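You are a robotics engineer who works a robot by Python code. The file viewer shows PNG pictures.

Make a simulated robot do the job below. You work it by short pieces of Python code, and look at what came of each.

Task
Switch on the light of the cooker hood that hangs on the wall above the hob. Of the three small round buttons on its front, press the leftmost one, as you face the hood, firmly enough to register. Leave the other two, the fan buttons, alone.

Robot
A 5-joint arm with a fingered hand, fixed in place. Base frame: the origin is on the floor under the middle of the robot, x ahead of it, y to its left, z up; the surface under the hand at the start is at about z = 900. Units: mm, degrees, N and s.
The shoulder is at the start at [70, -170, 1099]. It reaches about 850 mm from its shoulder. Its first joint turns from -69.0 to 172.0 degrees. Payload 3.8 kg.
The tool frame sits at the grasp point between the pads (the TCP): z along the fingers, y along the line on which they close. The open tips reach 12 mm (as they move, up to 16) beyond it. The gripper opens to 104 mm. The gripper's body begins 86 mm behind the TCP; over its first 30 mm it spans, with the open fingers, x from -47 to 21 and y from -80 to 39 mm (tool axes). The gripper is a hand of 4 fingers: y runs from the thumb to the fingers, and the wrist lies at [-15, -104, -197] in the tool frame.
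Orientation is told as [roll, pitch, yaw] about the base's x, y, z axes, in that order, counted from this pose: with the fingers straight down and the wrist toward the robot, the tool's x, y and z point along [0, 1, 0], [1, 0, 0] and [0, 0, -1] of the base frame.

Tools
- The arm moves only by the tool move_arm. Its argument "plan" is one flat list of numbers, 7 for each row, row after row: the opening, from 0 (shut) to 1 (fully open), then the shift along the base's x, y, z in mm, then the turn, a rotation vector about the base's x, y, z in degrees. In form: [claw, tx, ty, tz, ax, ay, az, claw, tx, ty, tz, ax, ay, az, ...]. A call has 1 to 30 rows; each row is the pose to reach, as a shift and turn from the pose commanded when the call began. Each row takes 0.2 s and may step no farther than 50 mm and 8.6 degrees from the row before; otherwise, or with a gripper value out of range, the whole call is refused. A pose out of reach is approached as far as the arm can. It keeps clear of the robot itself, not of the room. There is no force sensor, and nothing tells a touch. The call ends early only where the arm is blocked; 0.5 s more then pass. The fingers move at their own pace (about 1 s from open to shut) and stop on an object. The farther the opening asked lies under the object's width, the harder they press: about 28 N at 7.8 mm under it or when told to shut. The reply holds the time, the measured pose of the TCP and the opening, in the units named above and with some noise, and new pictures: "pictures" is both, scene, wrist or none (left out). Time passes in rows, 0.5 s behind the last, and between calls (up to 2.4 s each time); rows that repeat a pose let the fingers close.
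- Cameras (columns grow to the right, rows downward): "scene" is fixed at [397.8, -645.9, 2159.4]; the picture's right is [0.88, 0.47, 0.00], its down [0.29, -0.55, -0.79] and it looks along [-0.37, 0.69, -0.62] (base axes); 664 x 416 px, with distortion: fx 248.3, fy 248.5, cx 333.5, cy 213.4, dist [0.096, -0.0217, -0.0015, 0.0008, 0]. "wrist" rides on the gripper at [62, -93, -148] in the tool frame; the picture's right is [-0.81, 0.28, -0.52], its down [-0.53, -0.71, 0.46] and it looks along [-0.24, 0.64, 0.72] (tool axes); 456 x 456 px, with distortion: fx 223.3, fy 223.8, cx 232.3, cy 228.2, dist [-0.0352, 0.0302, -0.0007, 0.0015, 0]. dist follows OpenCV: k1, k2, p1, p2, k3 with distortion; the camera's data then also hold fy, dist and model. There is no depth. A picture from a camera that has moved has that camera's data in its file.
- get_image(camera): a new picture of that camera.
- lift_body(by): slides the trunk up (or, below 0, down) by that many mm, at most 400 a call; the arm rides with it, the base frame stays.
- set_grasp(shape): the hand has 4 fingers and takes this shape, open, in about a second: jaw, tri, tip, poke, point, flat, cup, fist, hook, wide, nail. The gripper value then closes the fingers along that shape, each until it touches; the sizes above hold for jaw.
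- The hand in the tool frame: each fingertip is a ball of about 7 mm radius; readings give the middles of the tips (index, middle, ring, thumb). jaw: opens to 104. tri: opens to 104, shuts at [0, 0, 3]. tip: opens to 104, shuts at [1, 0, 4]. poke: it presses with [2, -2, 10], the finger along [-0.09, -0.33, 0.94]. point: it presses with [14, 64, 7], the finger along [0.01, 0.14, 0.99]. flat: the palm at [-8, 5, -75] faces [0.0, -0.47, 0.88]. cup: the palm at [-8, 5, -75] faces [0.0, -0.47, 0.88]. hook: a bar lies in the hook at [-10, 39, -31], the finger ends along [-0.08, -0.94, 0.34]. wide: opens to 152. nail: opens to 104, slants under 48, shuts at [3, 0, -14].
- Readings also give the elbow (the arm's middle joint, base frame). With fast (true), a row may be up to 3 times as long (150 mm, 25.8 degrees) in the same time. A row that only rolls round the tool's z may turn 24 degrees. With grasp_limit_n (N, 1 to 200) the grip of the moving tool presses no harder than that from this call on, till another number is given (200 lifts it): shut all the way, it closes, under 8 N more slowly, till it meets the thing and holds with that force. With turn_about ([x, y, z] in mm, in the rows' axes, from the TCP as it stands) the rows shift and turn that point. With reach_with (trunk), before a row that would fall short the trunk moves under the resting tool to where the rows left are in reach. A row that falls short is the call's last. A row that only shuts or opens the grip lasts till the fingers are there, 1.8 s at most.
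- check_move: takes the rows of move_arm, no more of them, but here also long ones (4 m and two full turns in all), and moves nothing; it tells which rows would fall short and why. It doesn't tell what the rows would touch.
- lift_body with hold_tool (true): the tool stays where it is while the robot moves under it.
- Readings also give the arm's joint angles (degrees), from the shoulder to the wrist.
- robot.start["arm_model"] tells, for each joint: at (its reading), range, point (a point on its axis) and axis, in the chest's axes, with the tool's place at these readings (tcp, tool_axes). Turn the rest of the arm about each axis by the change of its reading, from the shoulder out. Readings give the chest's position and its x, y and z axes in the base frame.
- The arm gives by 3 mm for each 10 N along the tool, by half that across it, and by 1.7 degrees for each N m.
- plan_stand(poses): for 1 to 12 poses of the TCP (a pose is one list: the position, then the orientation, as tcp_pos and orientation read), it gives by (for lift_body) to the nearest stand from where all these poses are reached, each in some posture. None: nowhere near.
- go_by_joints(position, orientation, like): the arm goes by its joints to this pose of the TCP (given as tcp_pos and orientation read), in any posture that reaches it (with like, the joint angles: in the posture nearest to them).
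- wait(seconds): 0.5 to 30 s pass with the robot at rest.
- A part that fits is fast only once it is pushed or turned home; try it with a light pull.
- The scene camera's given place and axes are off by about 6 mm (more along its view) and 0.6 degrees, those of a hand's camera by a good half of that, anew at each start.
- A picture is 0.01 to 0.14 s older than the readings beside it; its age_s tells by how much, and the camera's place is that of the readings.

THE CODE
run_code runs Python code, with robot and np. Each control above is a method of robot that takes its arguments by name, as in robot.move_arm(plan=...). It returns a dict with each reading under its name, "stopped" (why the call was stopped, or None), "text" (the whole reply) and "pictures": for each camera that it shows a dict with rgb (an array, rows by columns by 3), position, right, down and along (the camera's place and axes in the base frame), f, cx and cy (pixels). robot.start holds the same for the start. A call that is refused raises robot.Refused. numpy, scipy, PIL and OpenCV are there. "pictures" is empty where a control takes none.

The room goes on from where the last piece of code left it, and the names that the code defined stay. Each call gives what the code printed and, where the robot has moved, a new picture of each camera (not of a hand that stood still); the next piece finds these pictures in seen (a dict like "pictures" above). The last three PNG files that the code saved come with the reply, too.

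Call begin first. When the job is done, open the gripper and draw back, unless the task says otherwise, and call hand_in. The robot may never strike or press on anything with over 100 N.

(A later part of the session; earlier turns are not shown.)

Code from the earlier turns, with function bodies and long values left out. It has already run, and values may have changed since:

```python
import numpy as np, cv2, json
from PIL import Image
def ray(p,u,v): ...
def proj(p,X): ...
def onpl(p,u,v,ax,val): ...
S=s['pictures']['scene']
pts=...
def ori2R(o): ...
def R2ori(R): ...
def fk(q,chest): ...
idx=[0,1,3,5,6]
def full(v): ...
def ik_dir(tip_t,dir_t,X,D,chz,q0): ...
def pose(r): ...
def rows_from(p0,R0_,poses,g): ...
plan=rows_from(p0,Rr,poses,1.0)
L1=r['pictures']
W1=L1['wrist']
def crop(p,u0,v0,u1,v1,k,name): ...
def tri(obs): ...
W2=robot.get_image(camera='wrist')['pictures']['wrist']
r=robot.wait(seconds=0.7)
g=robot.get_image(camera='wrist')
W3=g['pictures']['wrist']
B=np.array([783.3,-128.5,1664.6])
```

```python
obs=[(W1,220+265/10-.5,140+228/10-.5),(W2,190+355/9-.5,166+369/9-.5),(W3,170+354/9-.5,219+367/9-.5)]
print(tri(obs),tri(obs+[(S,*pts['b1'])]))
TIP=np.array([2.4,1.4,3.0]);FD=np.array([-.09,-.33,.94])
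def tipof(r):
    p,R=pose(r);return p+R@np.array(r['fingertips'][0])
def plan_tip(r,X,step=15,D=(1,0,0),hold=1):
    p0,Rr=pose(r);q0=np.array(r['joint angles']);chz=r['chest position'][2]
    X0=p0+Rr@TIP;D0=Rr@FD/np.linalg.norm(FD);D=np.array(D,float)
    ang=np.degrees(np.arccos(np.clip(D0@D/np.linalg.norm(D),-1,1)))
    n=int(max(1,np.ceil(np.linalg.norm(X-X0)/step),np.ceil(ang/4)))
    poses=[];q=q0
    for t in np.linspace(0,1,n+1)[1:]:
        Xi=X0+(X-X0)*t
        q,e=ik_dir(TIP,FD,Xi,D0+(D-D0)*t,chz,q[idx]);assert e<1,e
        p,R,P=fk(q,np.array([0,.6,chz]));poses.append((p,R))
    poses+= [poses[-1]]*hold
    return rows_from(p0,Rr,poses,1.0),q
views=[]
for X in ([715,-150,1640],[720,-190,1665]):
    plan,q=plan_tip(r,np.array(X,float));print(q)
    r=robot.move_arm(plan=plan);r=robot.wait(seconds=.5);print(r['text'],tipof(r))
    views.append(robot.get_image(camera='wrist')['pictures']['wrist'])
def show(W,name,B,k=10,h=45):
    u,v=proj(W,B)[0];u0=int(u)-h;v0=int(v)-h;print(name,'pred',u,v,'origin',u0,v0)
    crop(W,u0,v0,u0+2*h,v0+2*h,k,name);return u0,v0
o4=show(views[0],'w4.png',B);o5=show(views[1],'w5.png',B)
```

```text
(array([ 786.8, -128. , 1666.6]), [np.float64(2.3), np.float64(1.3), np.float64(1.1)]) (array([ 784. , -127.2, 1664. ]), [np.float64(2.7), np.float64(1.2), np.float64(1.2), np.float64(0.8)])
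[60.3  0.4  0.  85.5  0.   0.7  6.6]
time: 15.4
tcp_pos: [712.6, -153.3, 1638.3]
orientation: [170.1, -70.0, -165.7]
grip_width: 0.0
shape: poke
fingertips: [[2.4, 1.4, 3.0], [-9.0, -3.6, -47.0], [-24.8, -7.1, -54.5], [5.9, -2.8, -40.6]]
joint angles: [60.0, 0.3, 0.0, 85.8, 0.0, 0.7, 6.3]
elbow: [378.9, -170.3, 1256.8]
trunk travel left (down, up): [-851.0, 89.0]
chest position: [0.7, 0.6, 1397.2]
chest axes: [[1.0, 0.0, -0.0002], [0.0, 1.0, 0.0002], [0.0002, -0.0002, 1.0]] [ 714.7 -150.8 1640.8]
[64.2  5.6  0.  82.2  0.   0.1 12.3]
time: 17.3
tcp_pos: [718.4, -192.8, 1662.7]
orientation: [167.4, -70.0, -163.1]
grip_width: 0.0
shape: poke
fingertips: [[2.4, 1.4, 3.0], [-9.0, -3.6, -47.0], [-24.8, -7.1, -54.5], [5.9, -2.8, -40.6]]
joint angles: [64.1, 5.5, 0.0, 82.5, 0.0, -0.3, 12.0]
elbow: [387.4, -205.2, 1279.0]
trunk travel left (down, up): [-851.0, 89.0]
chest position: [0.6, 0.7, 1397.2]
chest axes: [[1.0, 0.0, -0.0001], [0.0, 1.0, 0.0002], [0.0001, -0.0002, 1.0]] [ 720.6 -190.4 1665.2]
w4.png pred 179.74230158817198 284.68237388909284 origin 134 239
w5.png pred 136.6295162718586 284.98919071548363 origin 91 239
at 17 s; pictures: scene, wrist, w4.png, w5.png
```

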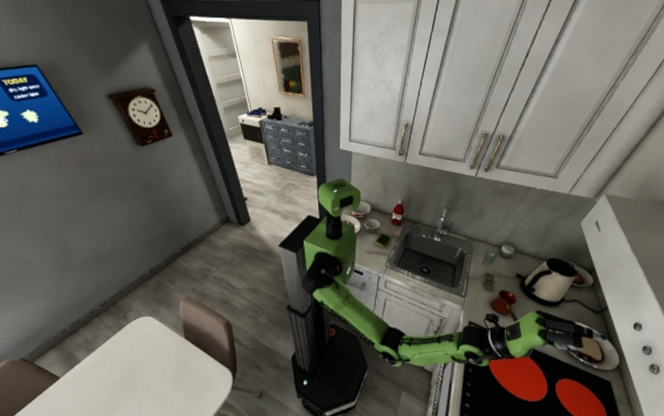

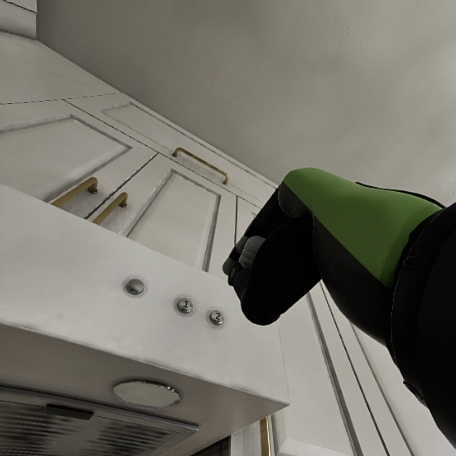

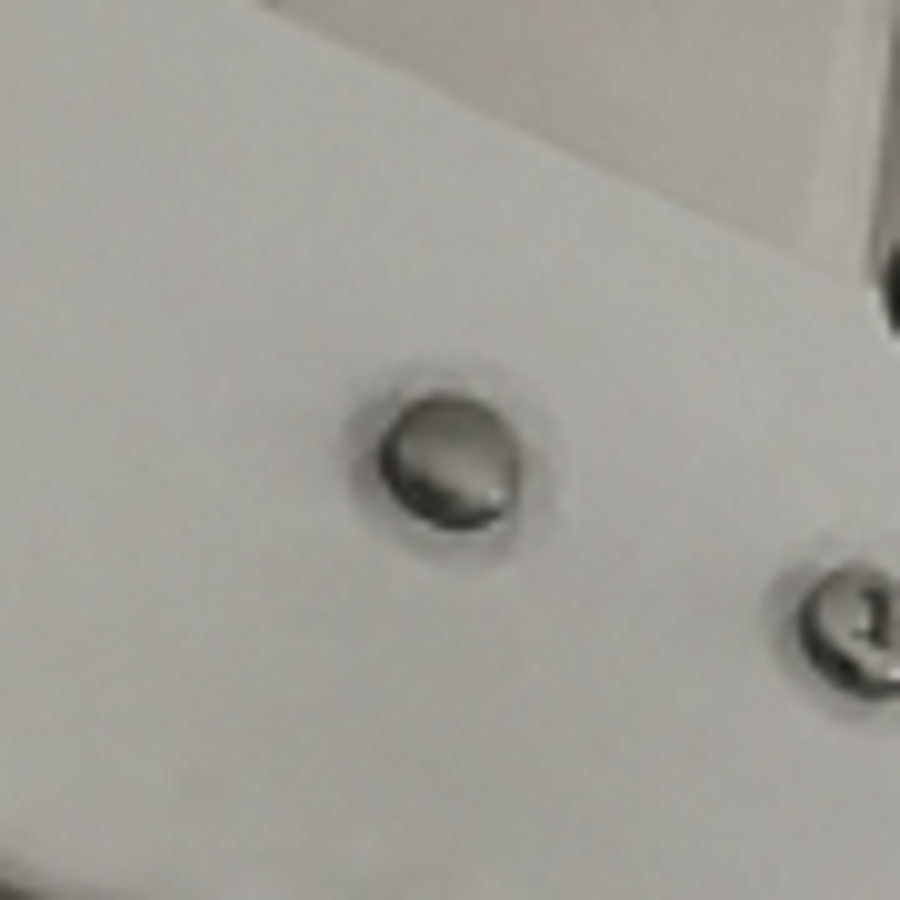

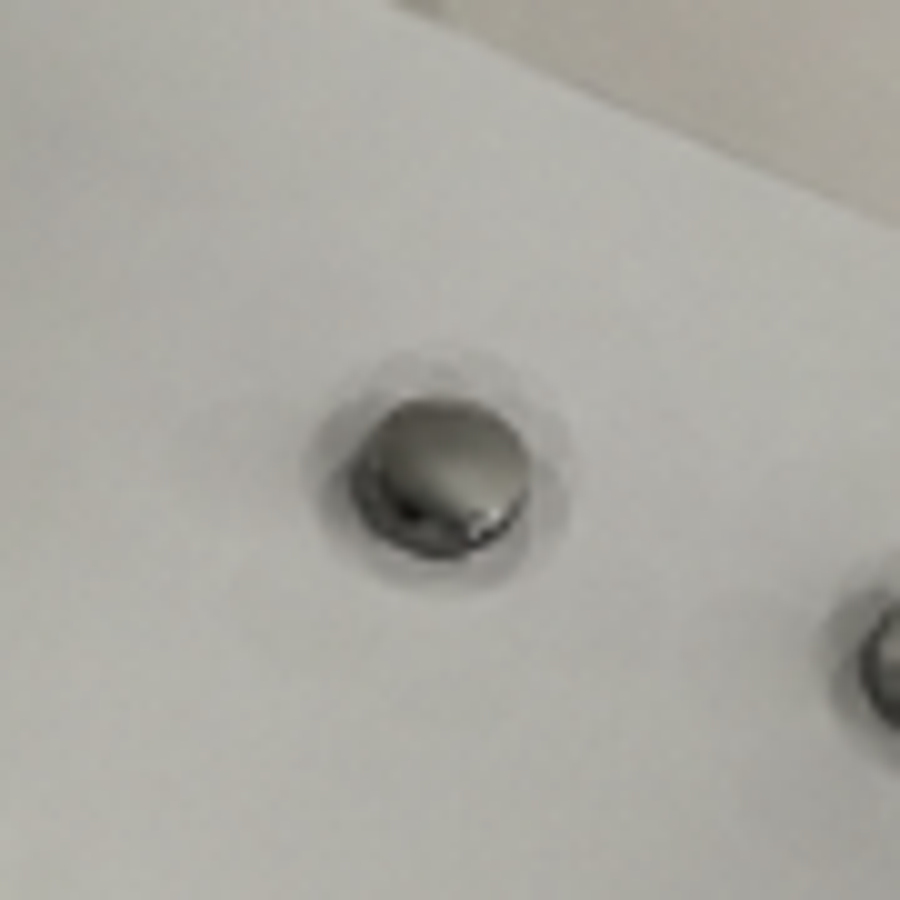

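```python
obs2=[(views[0],134+450/10-.5,239+462/10-.5),(views[1],91+440/10-.5,239+478/10-.5)]
print(tri(obs2),tri(obs+obs2),tri(obs+obs2+[(S,*pts['b1'])]))
print('tip proj',proj(views[1],tipof(r)), 'seen about',170+520/9-.5,219+450/9-.5)
B=tri(obs+obs2)[0]
plan,q=plan_tip(r,np.array([745,B[1],B[2]]));print(q)
r=robot.move_arm(plan=plan);r=robot.wait(seconds=.5);print(r['text'],tipof(r))
W6=robot.get_image(camera='wrist')['pictures']['wrist'];S6=robot.get_image(camera='scene')['pictures']['scene']
o6=show(W6,'w6.png',B);print(proj(W6,tipof(r)))
crop(S6,574,280,664,370,10,'s6.png');print(proj(S6,tipof(r)),proj(S6,B),pts['b1'])
```

```text
(array([ 781.8, -127.1, 1662. ]), [np.float64(0.5), np.float64(0.5)]) (array([ 785.8, -127.6, 1665.5]), [np.float64(2.5), np.float64(1.2), np.float64(1.1), np.float64(0.5), np.float64(0.9)]) (array([ 784. , -127.2, 1663.9]), [np.float64(2.6), np.float64(1.2), np.float64(1.3), np.float64(0.5), np.float64(0.7), np.float64(0.9)])
tip proj [[230.4 268. ]] seen about 227.27777777777777 268.5
[67.3 -2.4  0.  74.3  0.   4.8  3.6]
time: 19.1
tcp_pos: [742.2, -130.0, 1662.8]
orientation: [171.3, -70.2, -166.5]
grip_width: 0.0
shape: poke
fingertips: [[2.4, 1.4, 3.0], [-9.0, -3.6, -47.0], [-24.8, -7.1, -54.5], [5.9, -2.8, -40.6]]
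joint angles: [67.0, -2.6, 0.0, 74.8, 0.0, 4.6, 3.5]
elbow: [393.1, -155.9, 1294.2]
trunk travel left (down, up): [-851.0, 89.0]
chest position: [-0.5, 0.7, 1399.1]
chest axes: [[1.0, 0.0, -0.0001], [0.0, 1.0, -0.0001], [0.0001, 0.0001, 1.0]] [ 744.3 -127.5 1665.2]
w6.png pred 209.5867707817892 297.45786965299294 origin 164 252
[[232.  269.8]]
[[609.9 316.7]] [[639.8 326.9]] (637.3333333333334, 326.16666666666663)
at 19 s; pictures: scene, wrist, w6.png, s6.png
```

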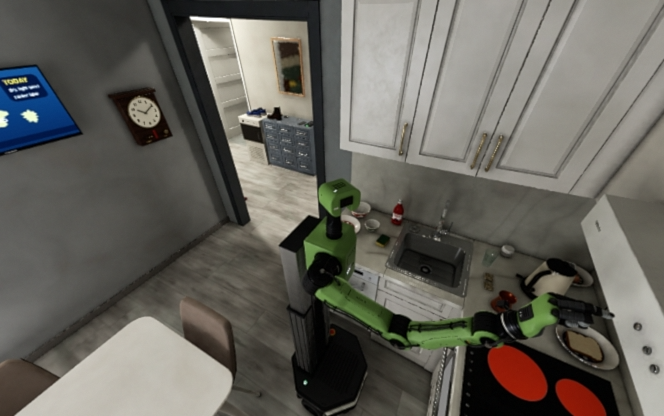

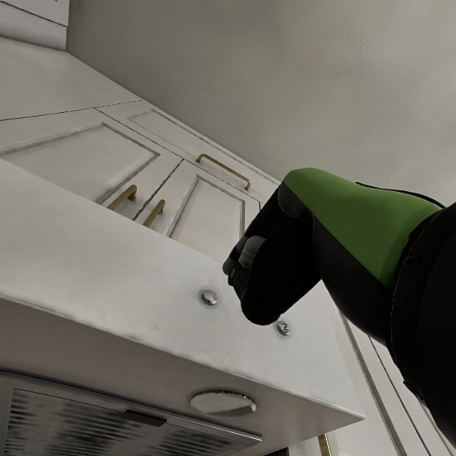

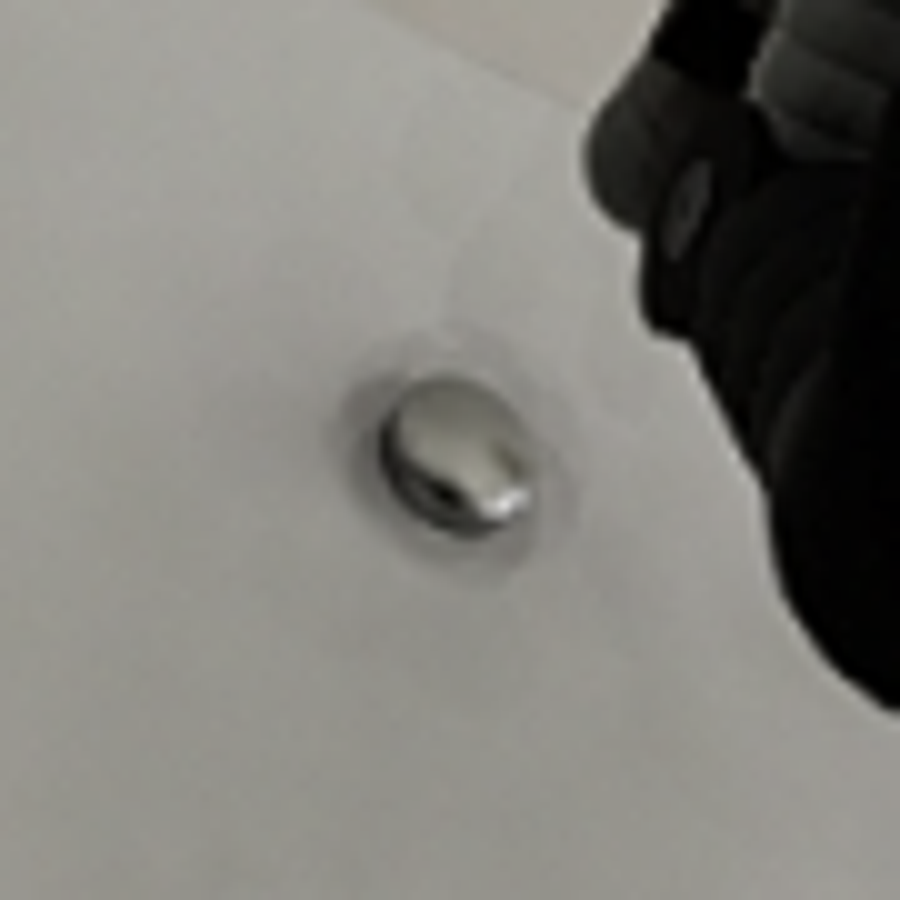

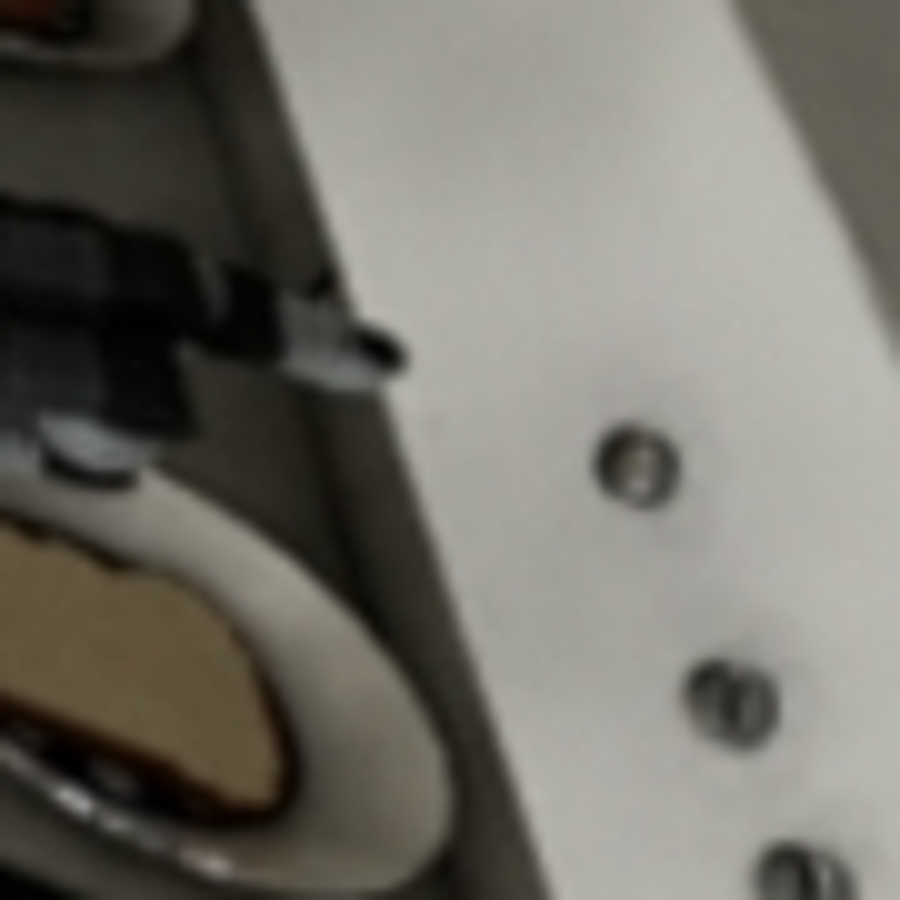

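```python
o6b=(W6,164+456/10-.5,252+457/10-.5)
print(tri(obs+obs2+[o6b]),tri(obs2+[o6b]),tri([o6b,(S6,637.3+.9,326.2+1.7)]))
plan,q=plan_tip(r,np.array([764,-128,1664.5]),step=7);print(q)
r=robot.move_arm(plan=plan);r=robot.wait(seconds=.5);print(r['text'],tipof(r))
W7=robot.get_image(camera='wrist')['pictures']['wrist'];S7=robot.get_image(camera='scene')['pictures']['scene']
crop(W7,190,245,260,315,13,'w7.png');print(proj(W7,tipof(r)),proj(W7,B))
crop(S7,600,300,660,360,15,'s7.png');print(proj(S7,tipof(r)),proj(S7,B),pts['b1'])
```

```text
(array([ 786.1, -127.6, 1665.8]), [np.float64(2.5), np.float64(1.1), np.float64(1.0), np.float64(0.5), np.float64(1.0), np.float64(0.4)]) (array([ 785.4, -127.3, 1665. ]), [np.float64(0.6), np.float64(0.7), np.float64(0.4)]) (array([ 784.6, -127.6, 1663.3]), [np.float64(1.4), np.float64(1.4)])
[69.6 -2.1  0.  67.6  0.   9.2  3.8]
time: 20.8
tcp_pos: [761.5, -129.9, 1662.1]
orientation: [171.5, -70.4, -166.5]
grip_width: 0.0
shape: poke
fingertips: [[2.4, 1.4, 3.0], [-9.0, -3.6, -47.0], [-24.8, -7.1, -54.5], [5.9, -2.8, -40.6]]
joint angles: [69.8, -2.4, 0.0, 67.6, 0.0, 9.0, 3.7]
elbow: [399.1, -155.1, 1307.8]
trunk travel left (down, up): [-851.0, 89.0]
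chest position: [-0.0, -0.4, 1398.7]
chest axes: [[1.0, 0.0, -0.0001], [0.0, 1.0, 0.0001], [0.0001, -0.0001, 1.0]] [ 763.6 -127.4 1664.5]
[[230.9 267.8]] [[218.7 282.9]]
[[623.3 321.5]] [[639.8 326.9]] (637.3333333333334, 326.16666666666663)
at 21 s; pictures: scene, wrist, w7.png, s7.png
```

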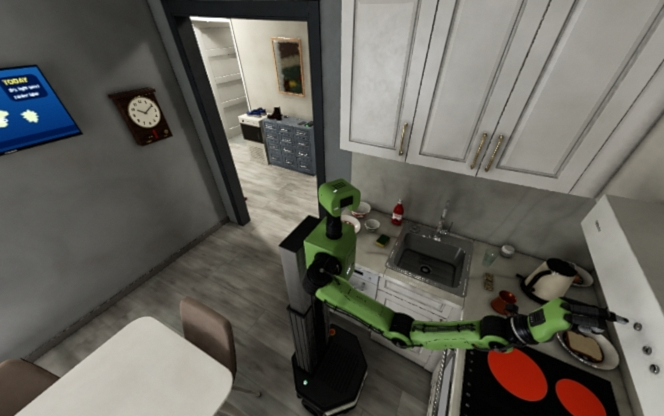

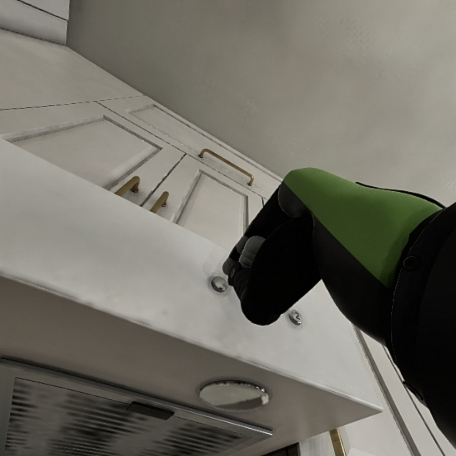

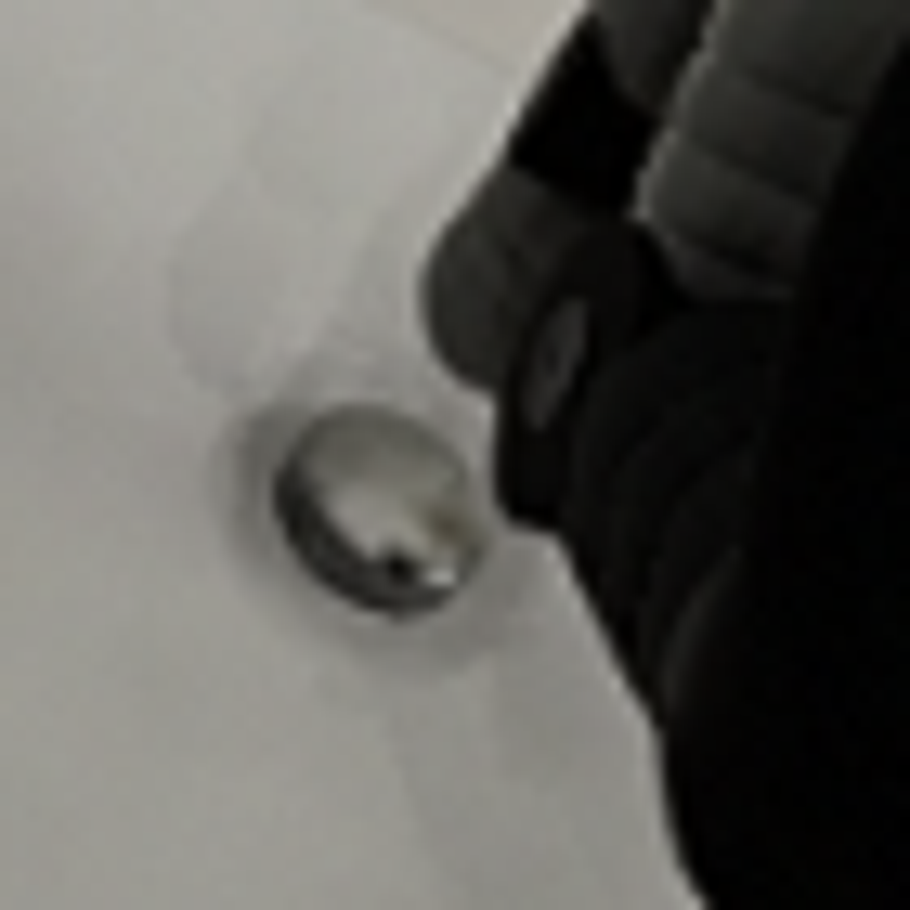

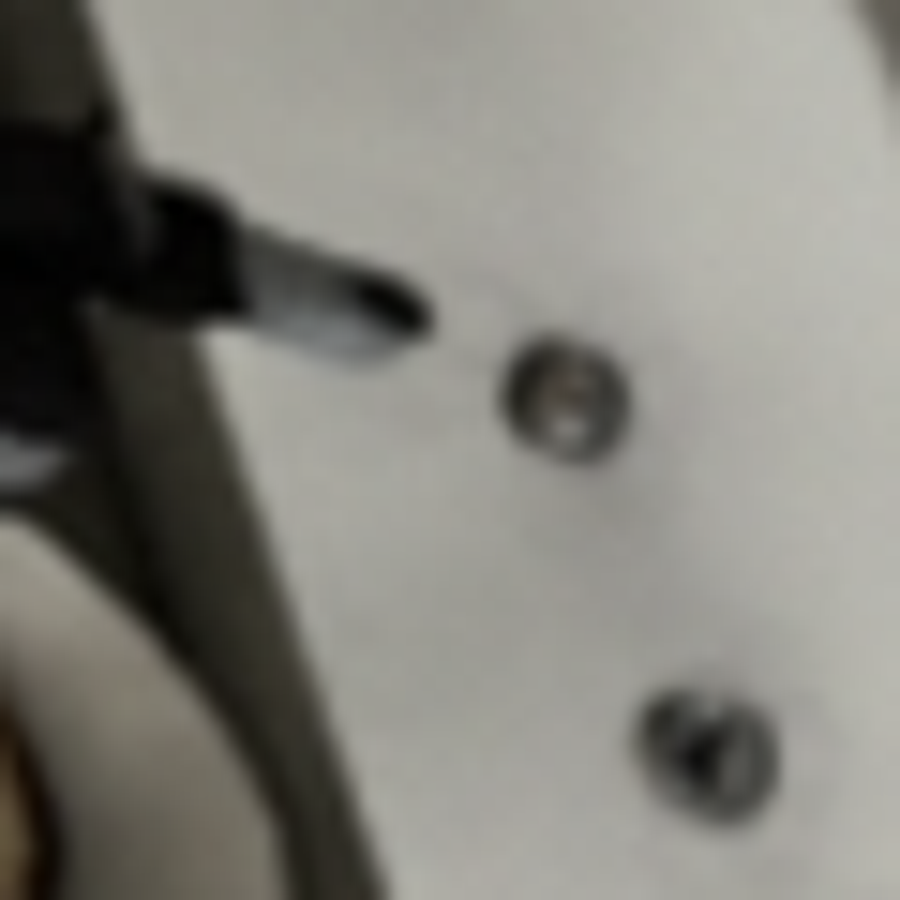

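```python
def fwd(d,n,hold=1):
    plan=[]
    for t in list(np.linspace(0,1,n+1)[1:])+[1]*hold: plan+=[1,float(d*t),0,0,0,0,0]
    return robot.move_arm(plan=plan,pictures='both')
def lampval(W):
    u,v=proj(W,LAMP)[0];u=int(u);v=int(v);return W['rgb'][v-3:v+4,u-6:u+7].mean((0,1))
LAMP=onpl(W7,234,394,2,1611);print(LAMP,lampval(W7))
r=fwd(11,4);print(r['stopped'],tipof(r),r['fingertips'][0],lampval(r['pictures']['wrist']))
crop(r['pictures']['wrist'],190,235,260,305,13,'w8.png')
r=fwd(6,3);print(r['stopped'],tipof(r),r['fingertips'][0],lampval(r['pictures']['wrist']));print(r['text'])
crop(r['pictures']['wrist'],190,235,260,305,13,'w9.png');crop(r['pictures']['scene'],600,300,660,360,15,'s9.png')
```

```text
[ 847.4 -181.6 1611. ] [106.8 104.2  93.1]
None [ 776.3 -126.4 1665. ] [2.4, 1.4, 3.0] [111.8 109.1  97.7]
None [ 780.6 -127.  1664.4] [1.7, -0.1, 2.6] [251.6 251.5 250.8]
time: 22.9
tcp_pos: [778.3, -128.9, 1663.5]
orientation: [171.6, -70.1, -166.8]
grip_width: 0.0
shape: poke
fingertips: [[1.7, -0.1, 2.6], [-9.0, -3.6, -47.0], [-24.8, -7.1, -54.5], [5.9, -2.8, -40.6]]
joint angles: [72.4, -2.2, 0.0, 60.9, 0.0, 13.2, 3.9]
elbow: [405.4, -154.5, 1326.8]
joints allow a turn about the tool's z of: [0.0, 0.0]
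trunk travel left (down, up): [-851.0, 89.0]
chest position: [-1.1, -0.8, 1398.8]
chest axes: [[1.0, -0.0001, 0.0007], [0.0001, 1.0, 0.0002], [-0.0007, -0.0002, 1.0]]
at 23 s; pictures: scene, wrist, w8.png, w9.png, s9.png
```

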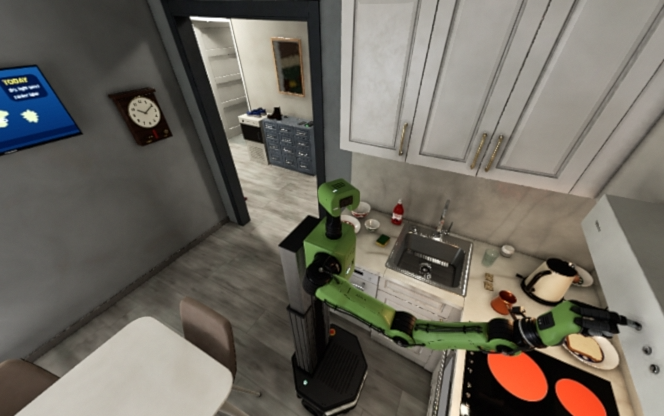

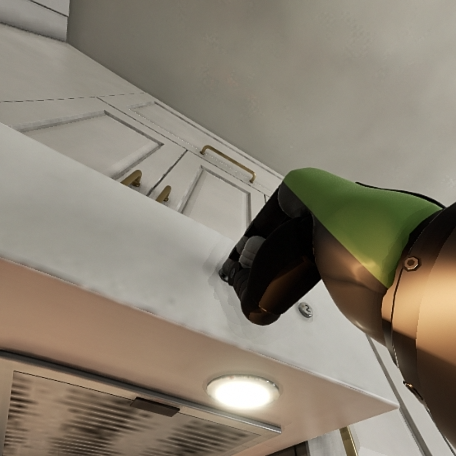

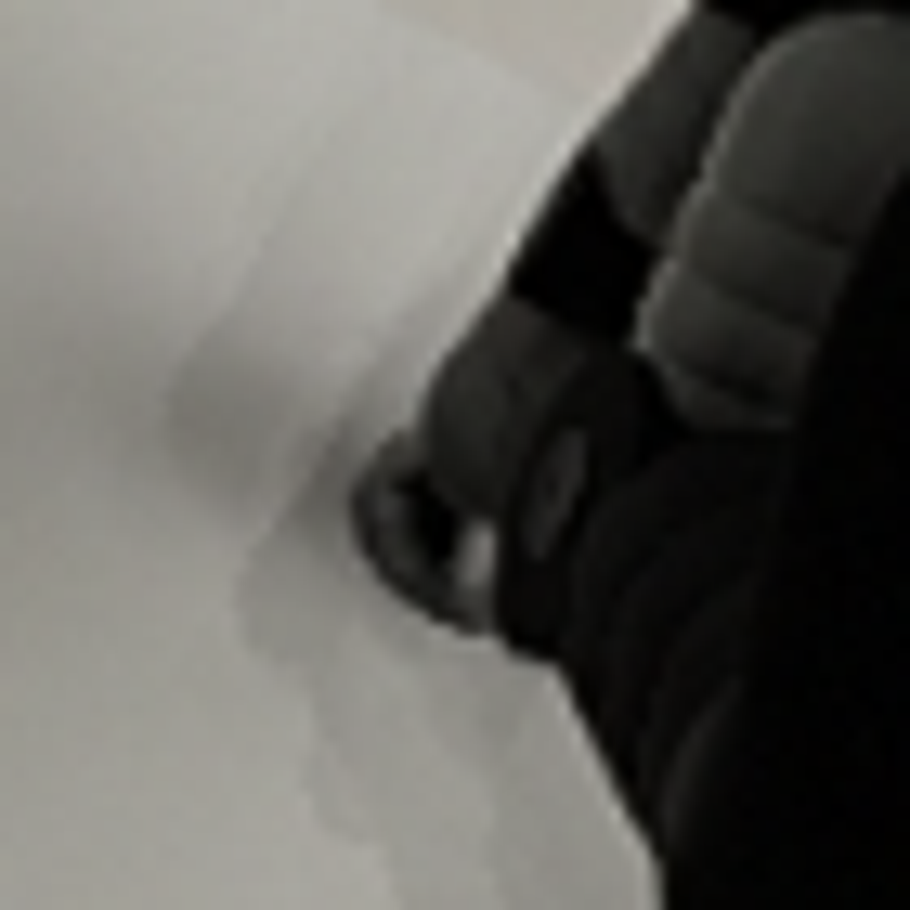

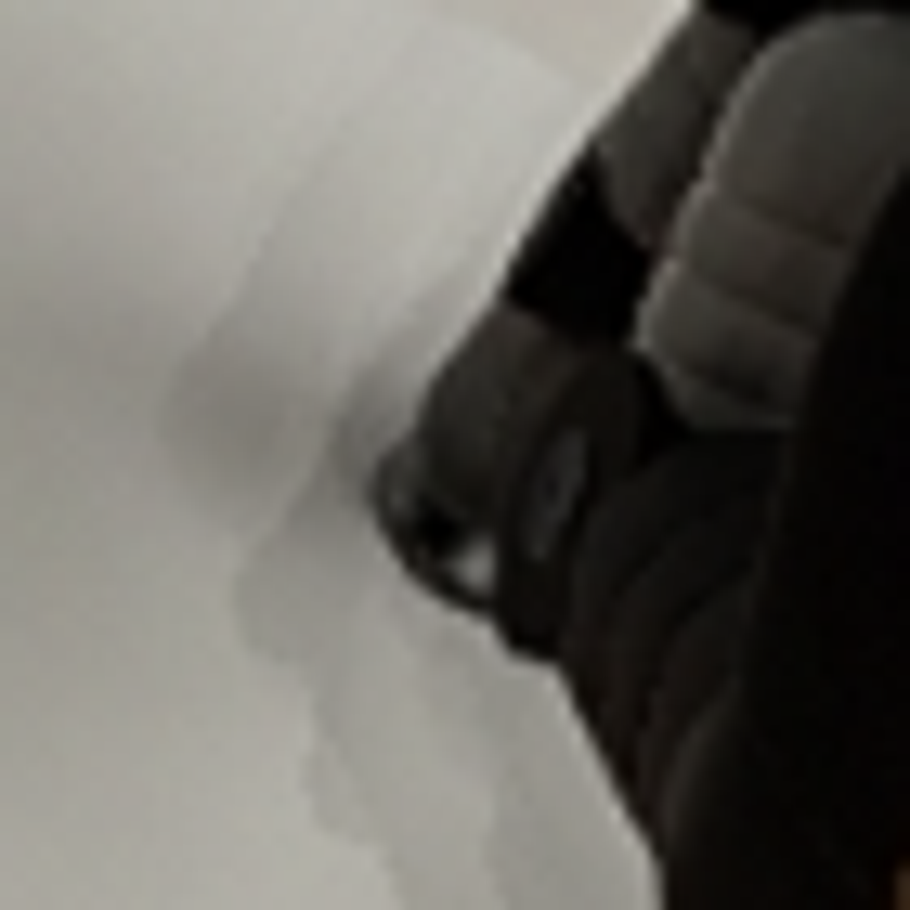

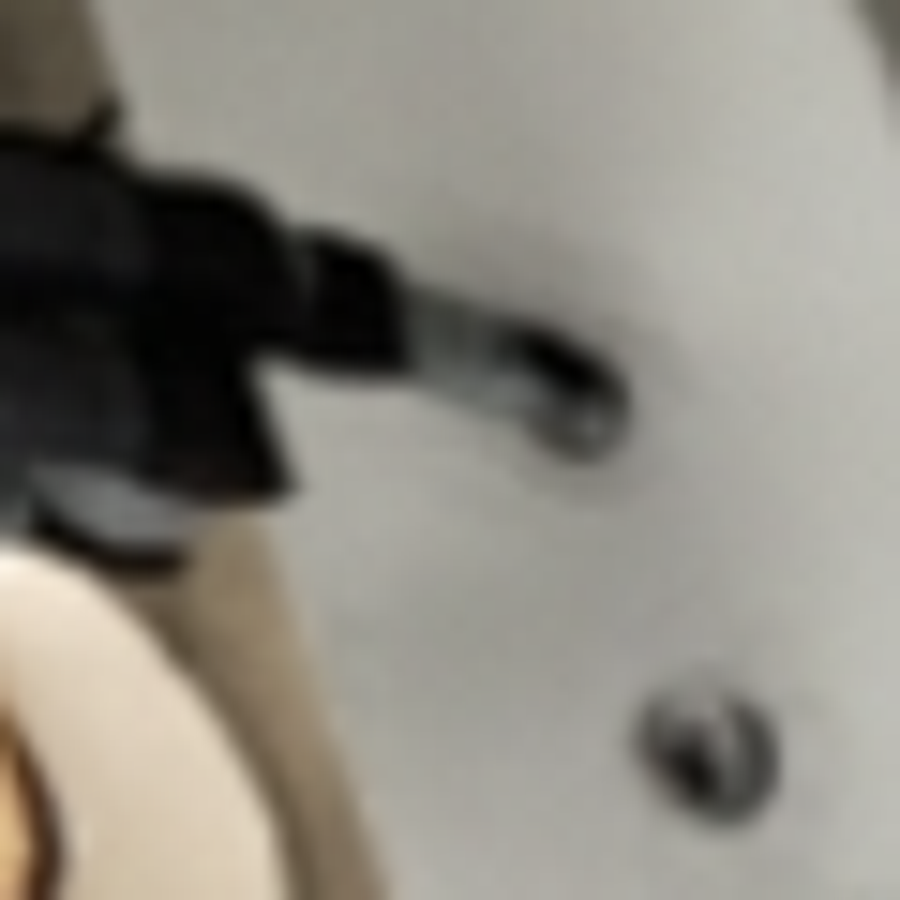

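```python
r=fwd(-30,4);print(r['stopped'],tipof(r),lampval(r['pictures']['wrist']))
plan,q=plan_tip(r,np.array([620,-150,1560.]),step=20);print(q)
r=robot.move_arm(plan=plan);print(r['stopped'],tipof(r))
r=robot.set_grasp(shape='jaw')
r=robot.wait(seconds=3);print(r['text'])
Wf=robot.get_image(camera='wrist')['pictures']['wrist'];print(lampval(Wf))
crop(Wf,0,0,456,456,2,'wf.png')
```

```text
None [ 751.1 -127.9 1663.8] [242.8 242.6 242. ]
[ 39.6   0.7   0.  112.4   0.   -5.5   6.7]
None [ 621.7 -151.5 1559.1]
time: 30.9
tcp_pos: [619.3, -153.3, 1557.2]
orientation: [170.9, -69.8, -166.4]
grip_width: 97.3
shape: jaw
fingertips: [[5.5, 57.7, 2.7], [-11.8, 59.0, 3.6], [-27.2, 60.2, 0.7], [1.3, -58.0, 1.6]]
joint angles: [39.6, 0.5, 0.0, 112.0, 0.0, -4.8, 6.5]
elbow: [307.3, -172.3, 1153.6]
trunk travel left (down, up): [-851.0, 89.0]
chest position: [0.9, -0.2, 1398.2]
chest axes: [[1.0, 0.0, -0.0001], [0.0, 1.0, 0.0001], [0.0001, -0.0001, 1.0]]
[254.8 254.8 254.7]
at 32 s; pictures: scene, wrist, wf.png
```

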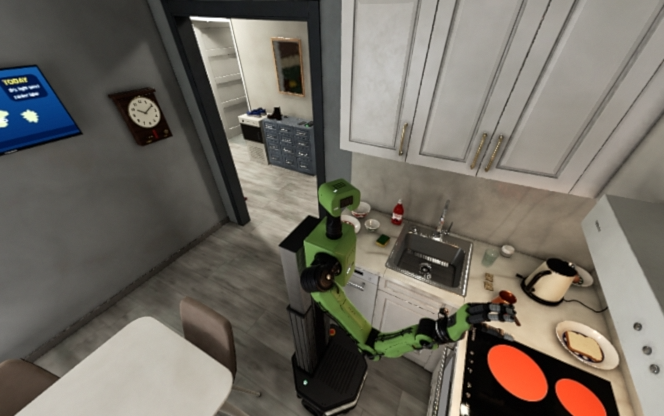

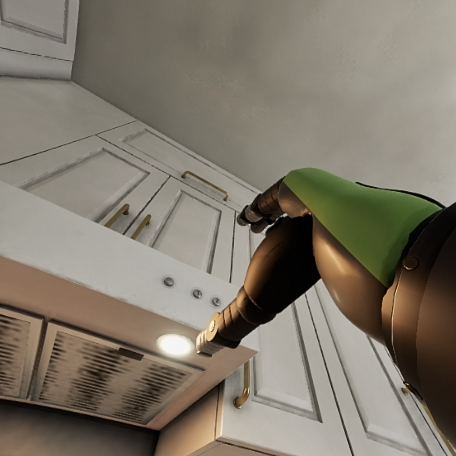

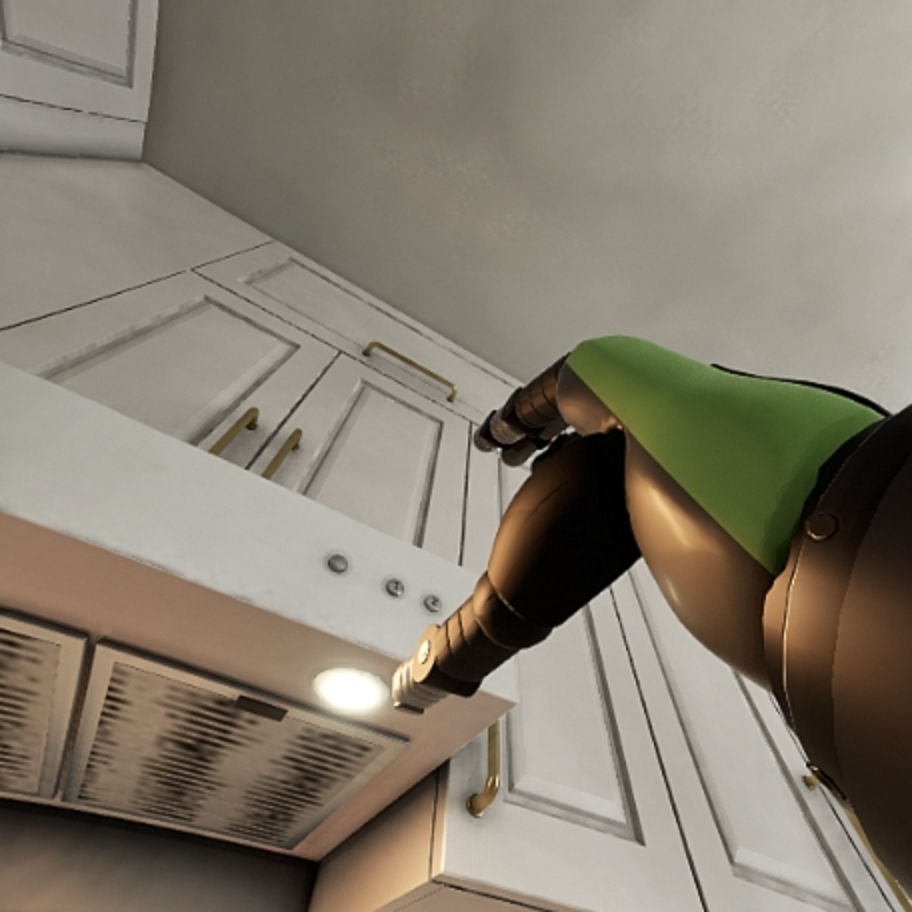

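Request:
hand_in()

```text
Handed in.
```

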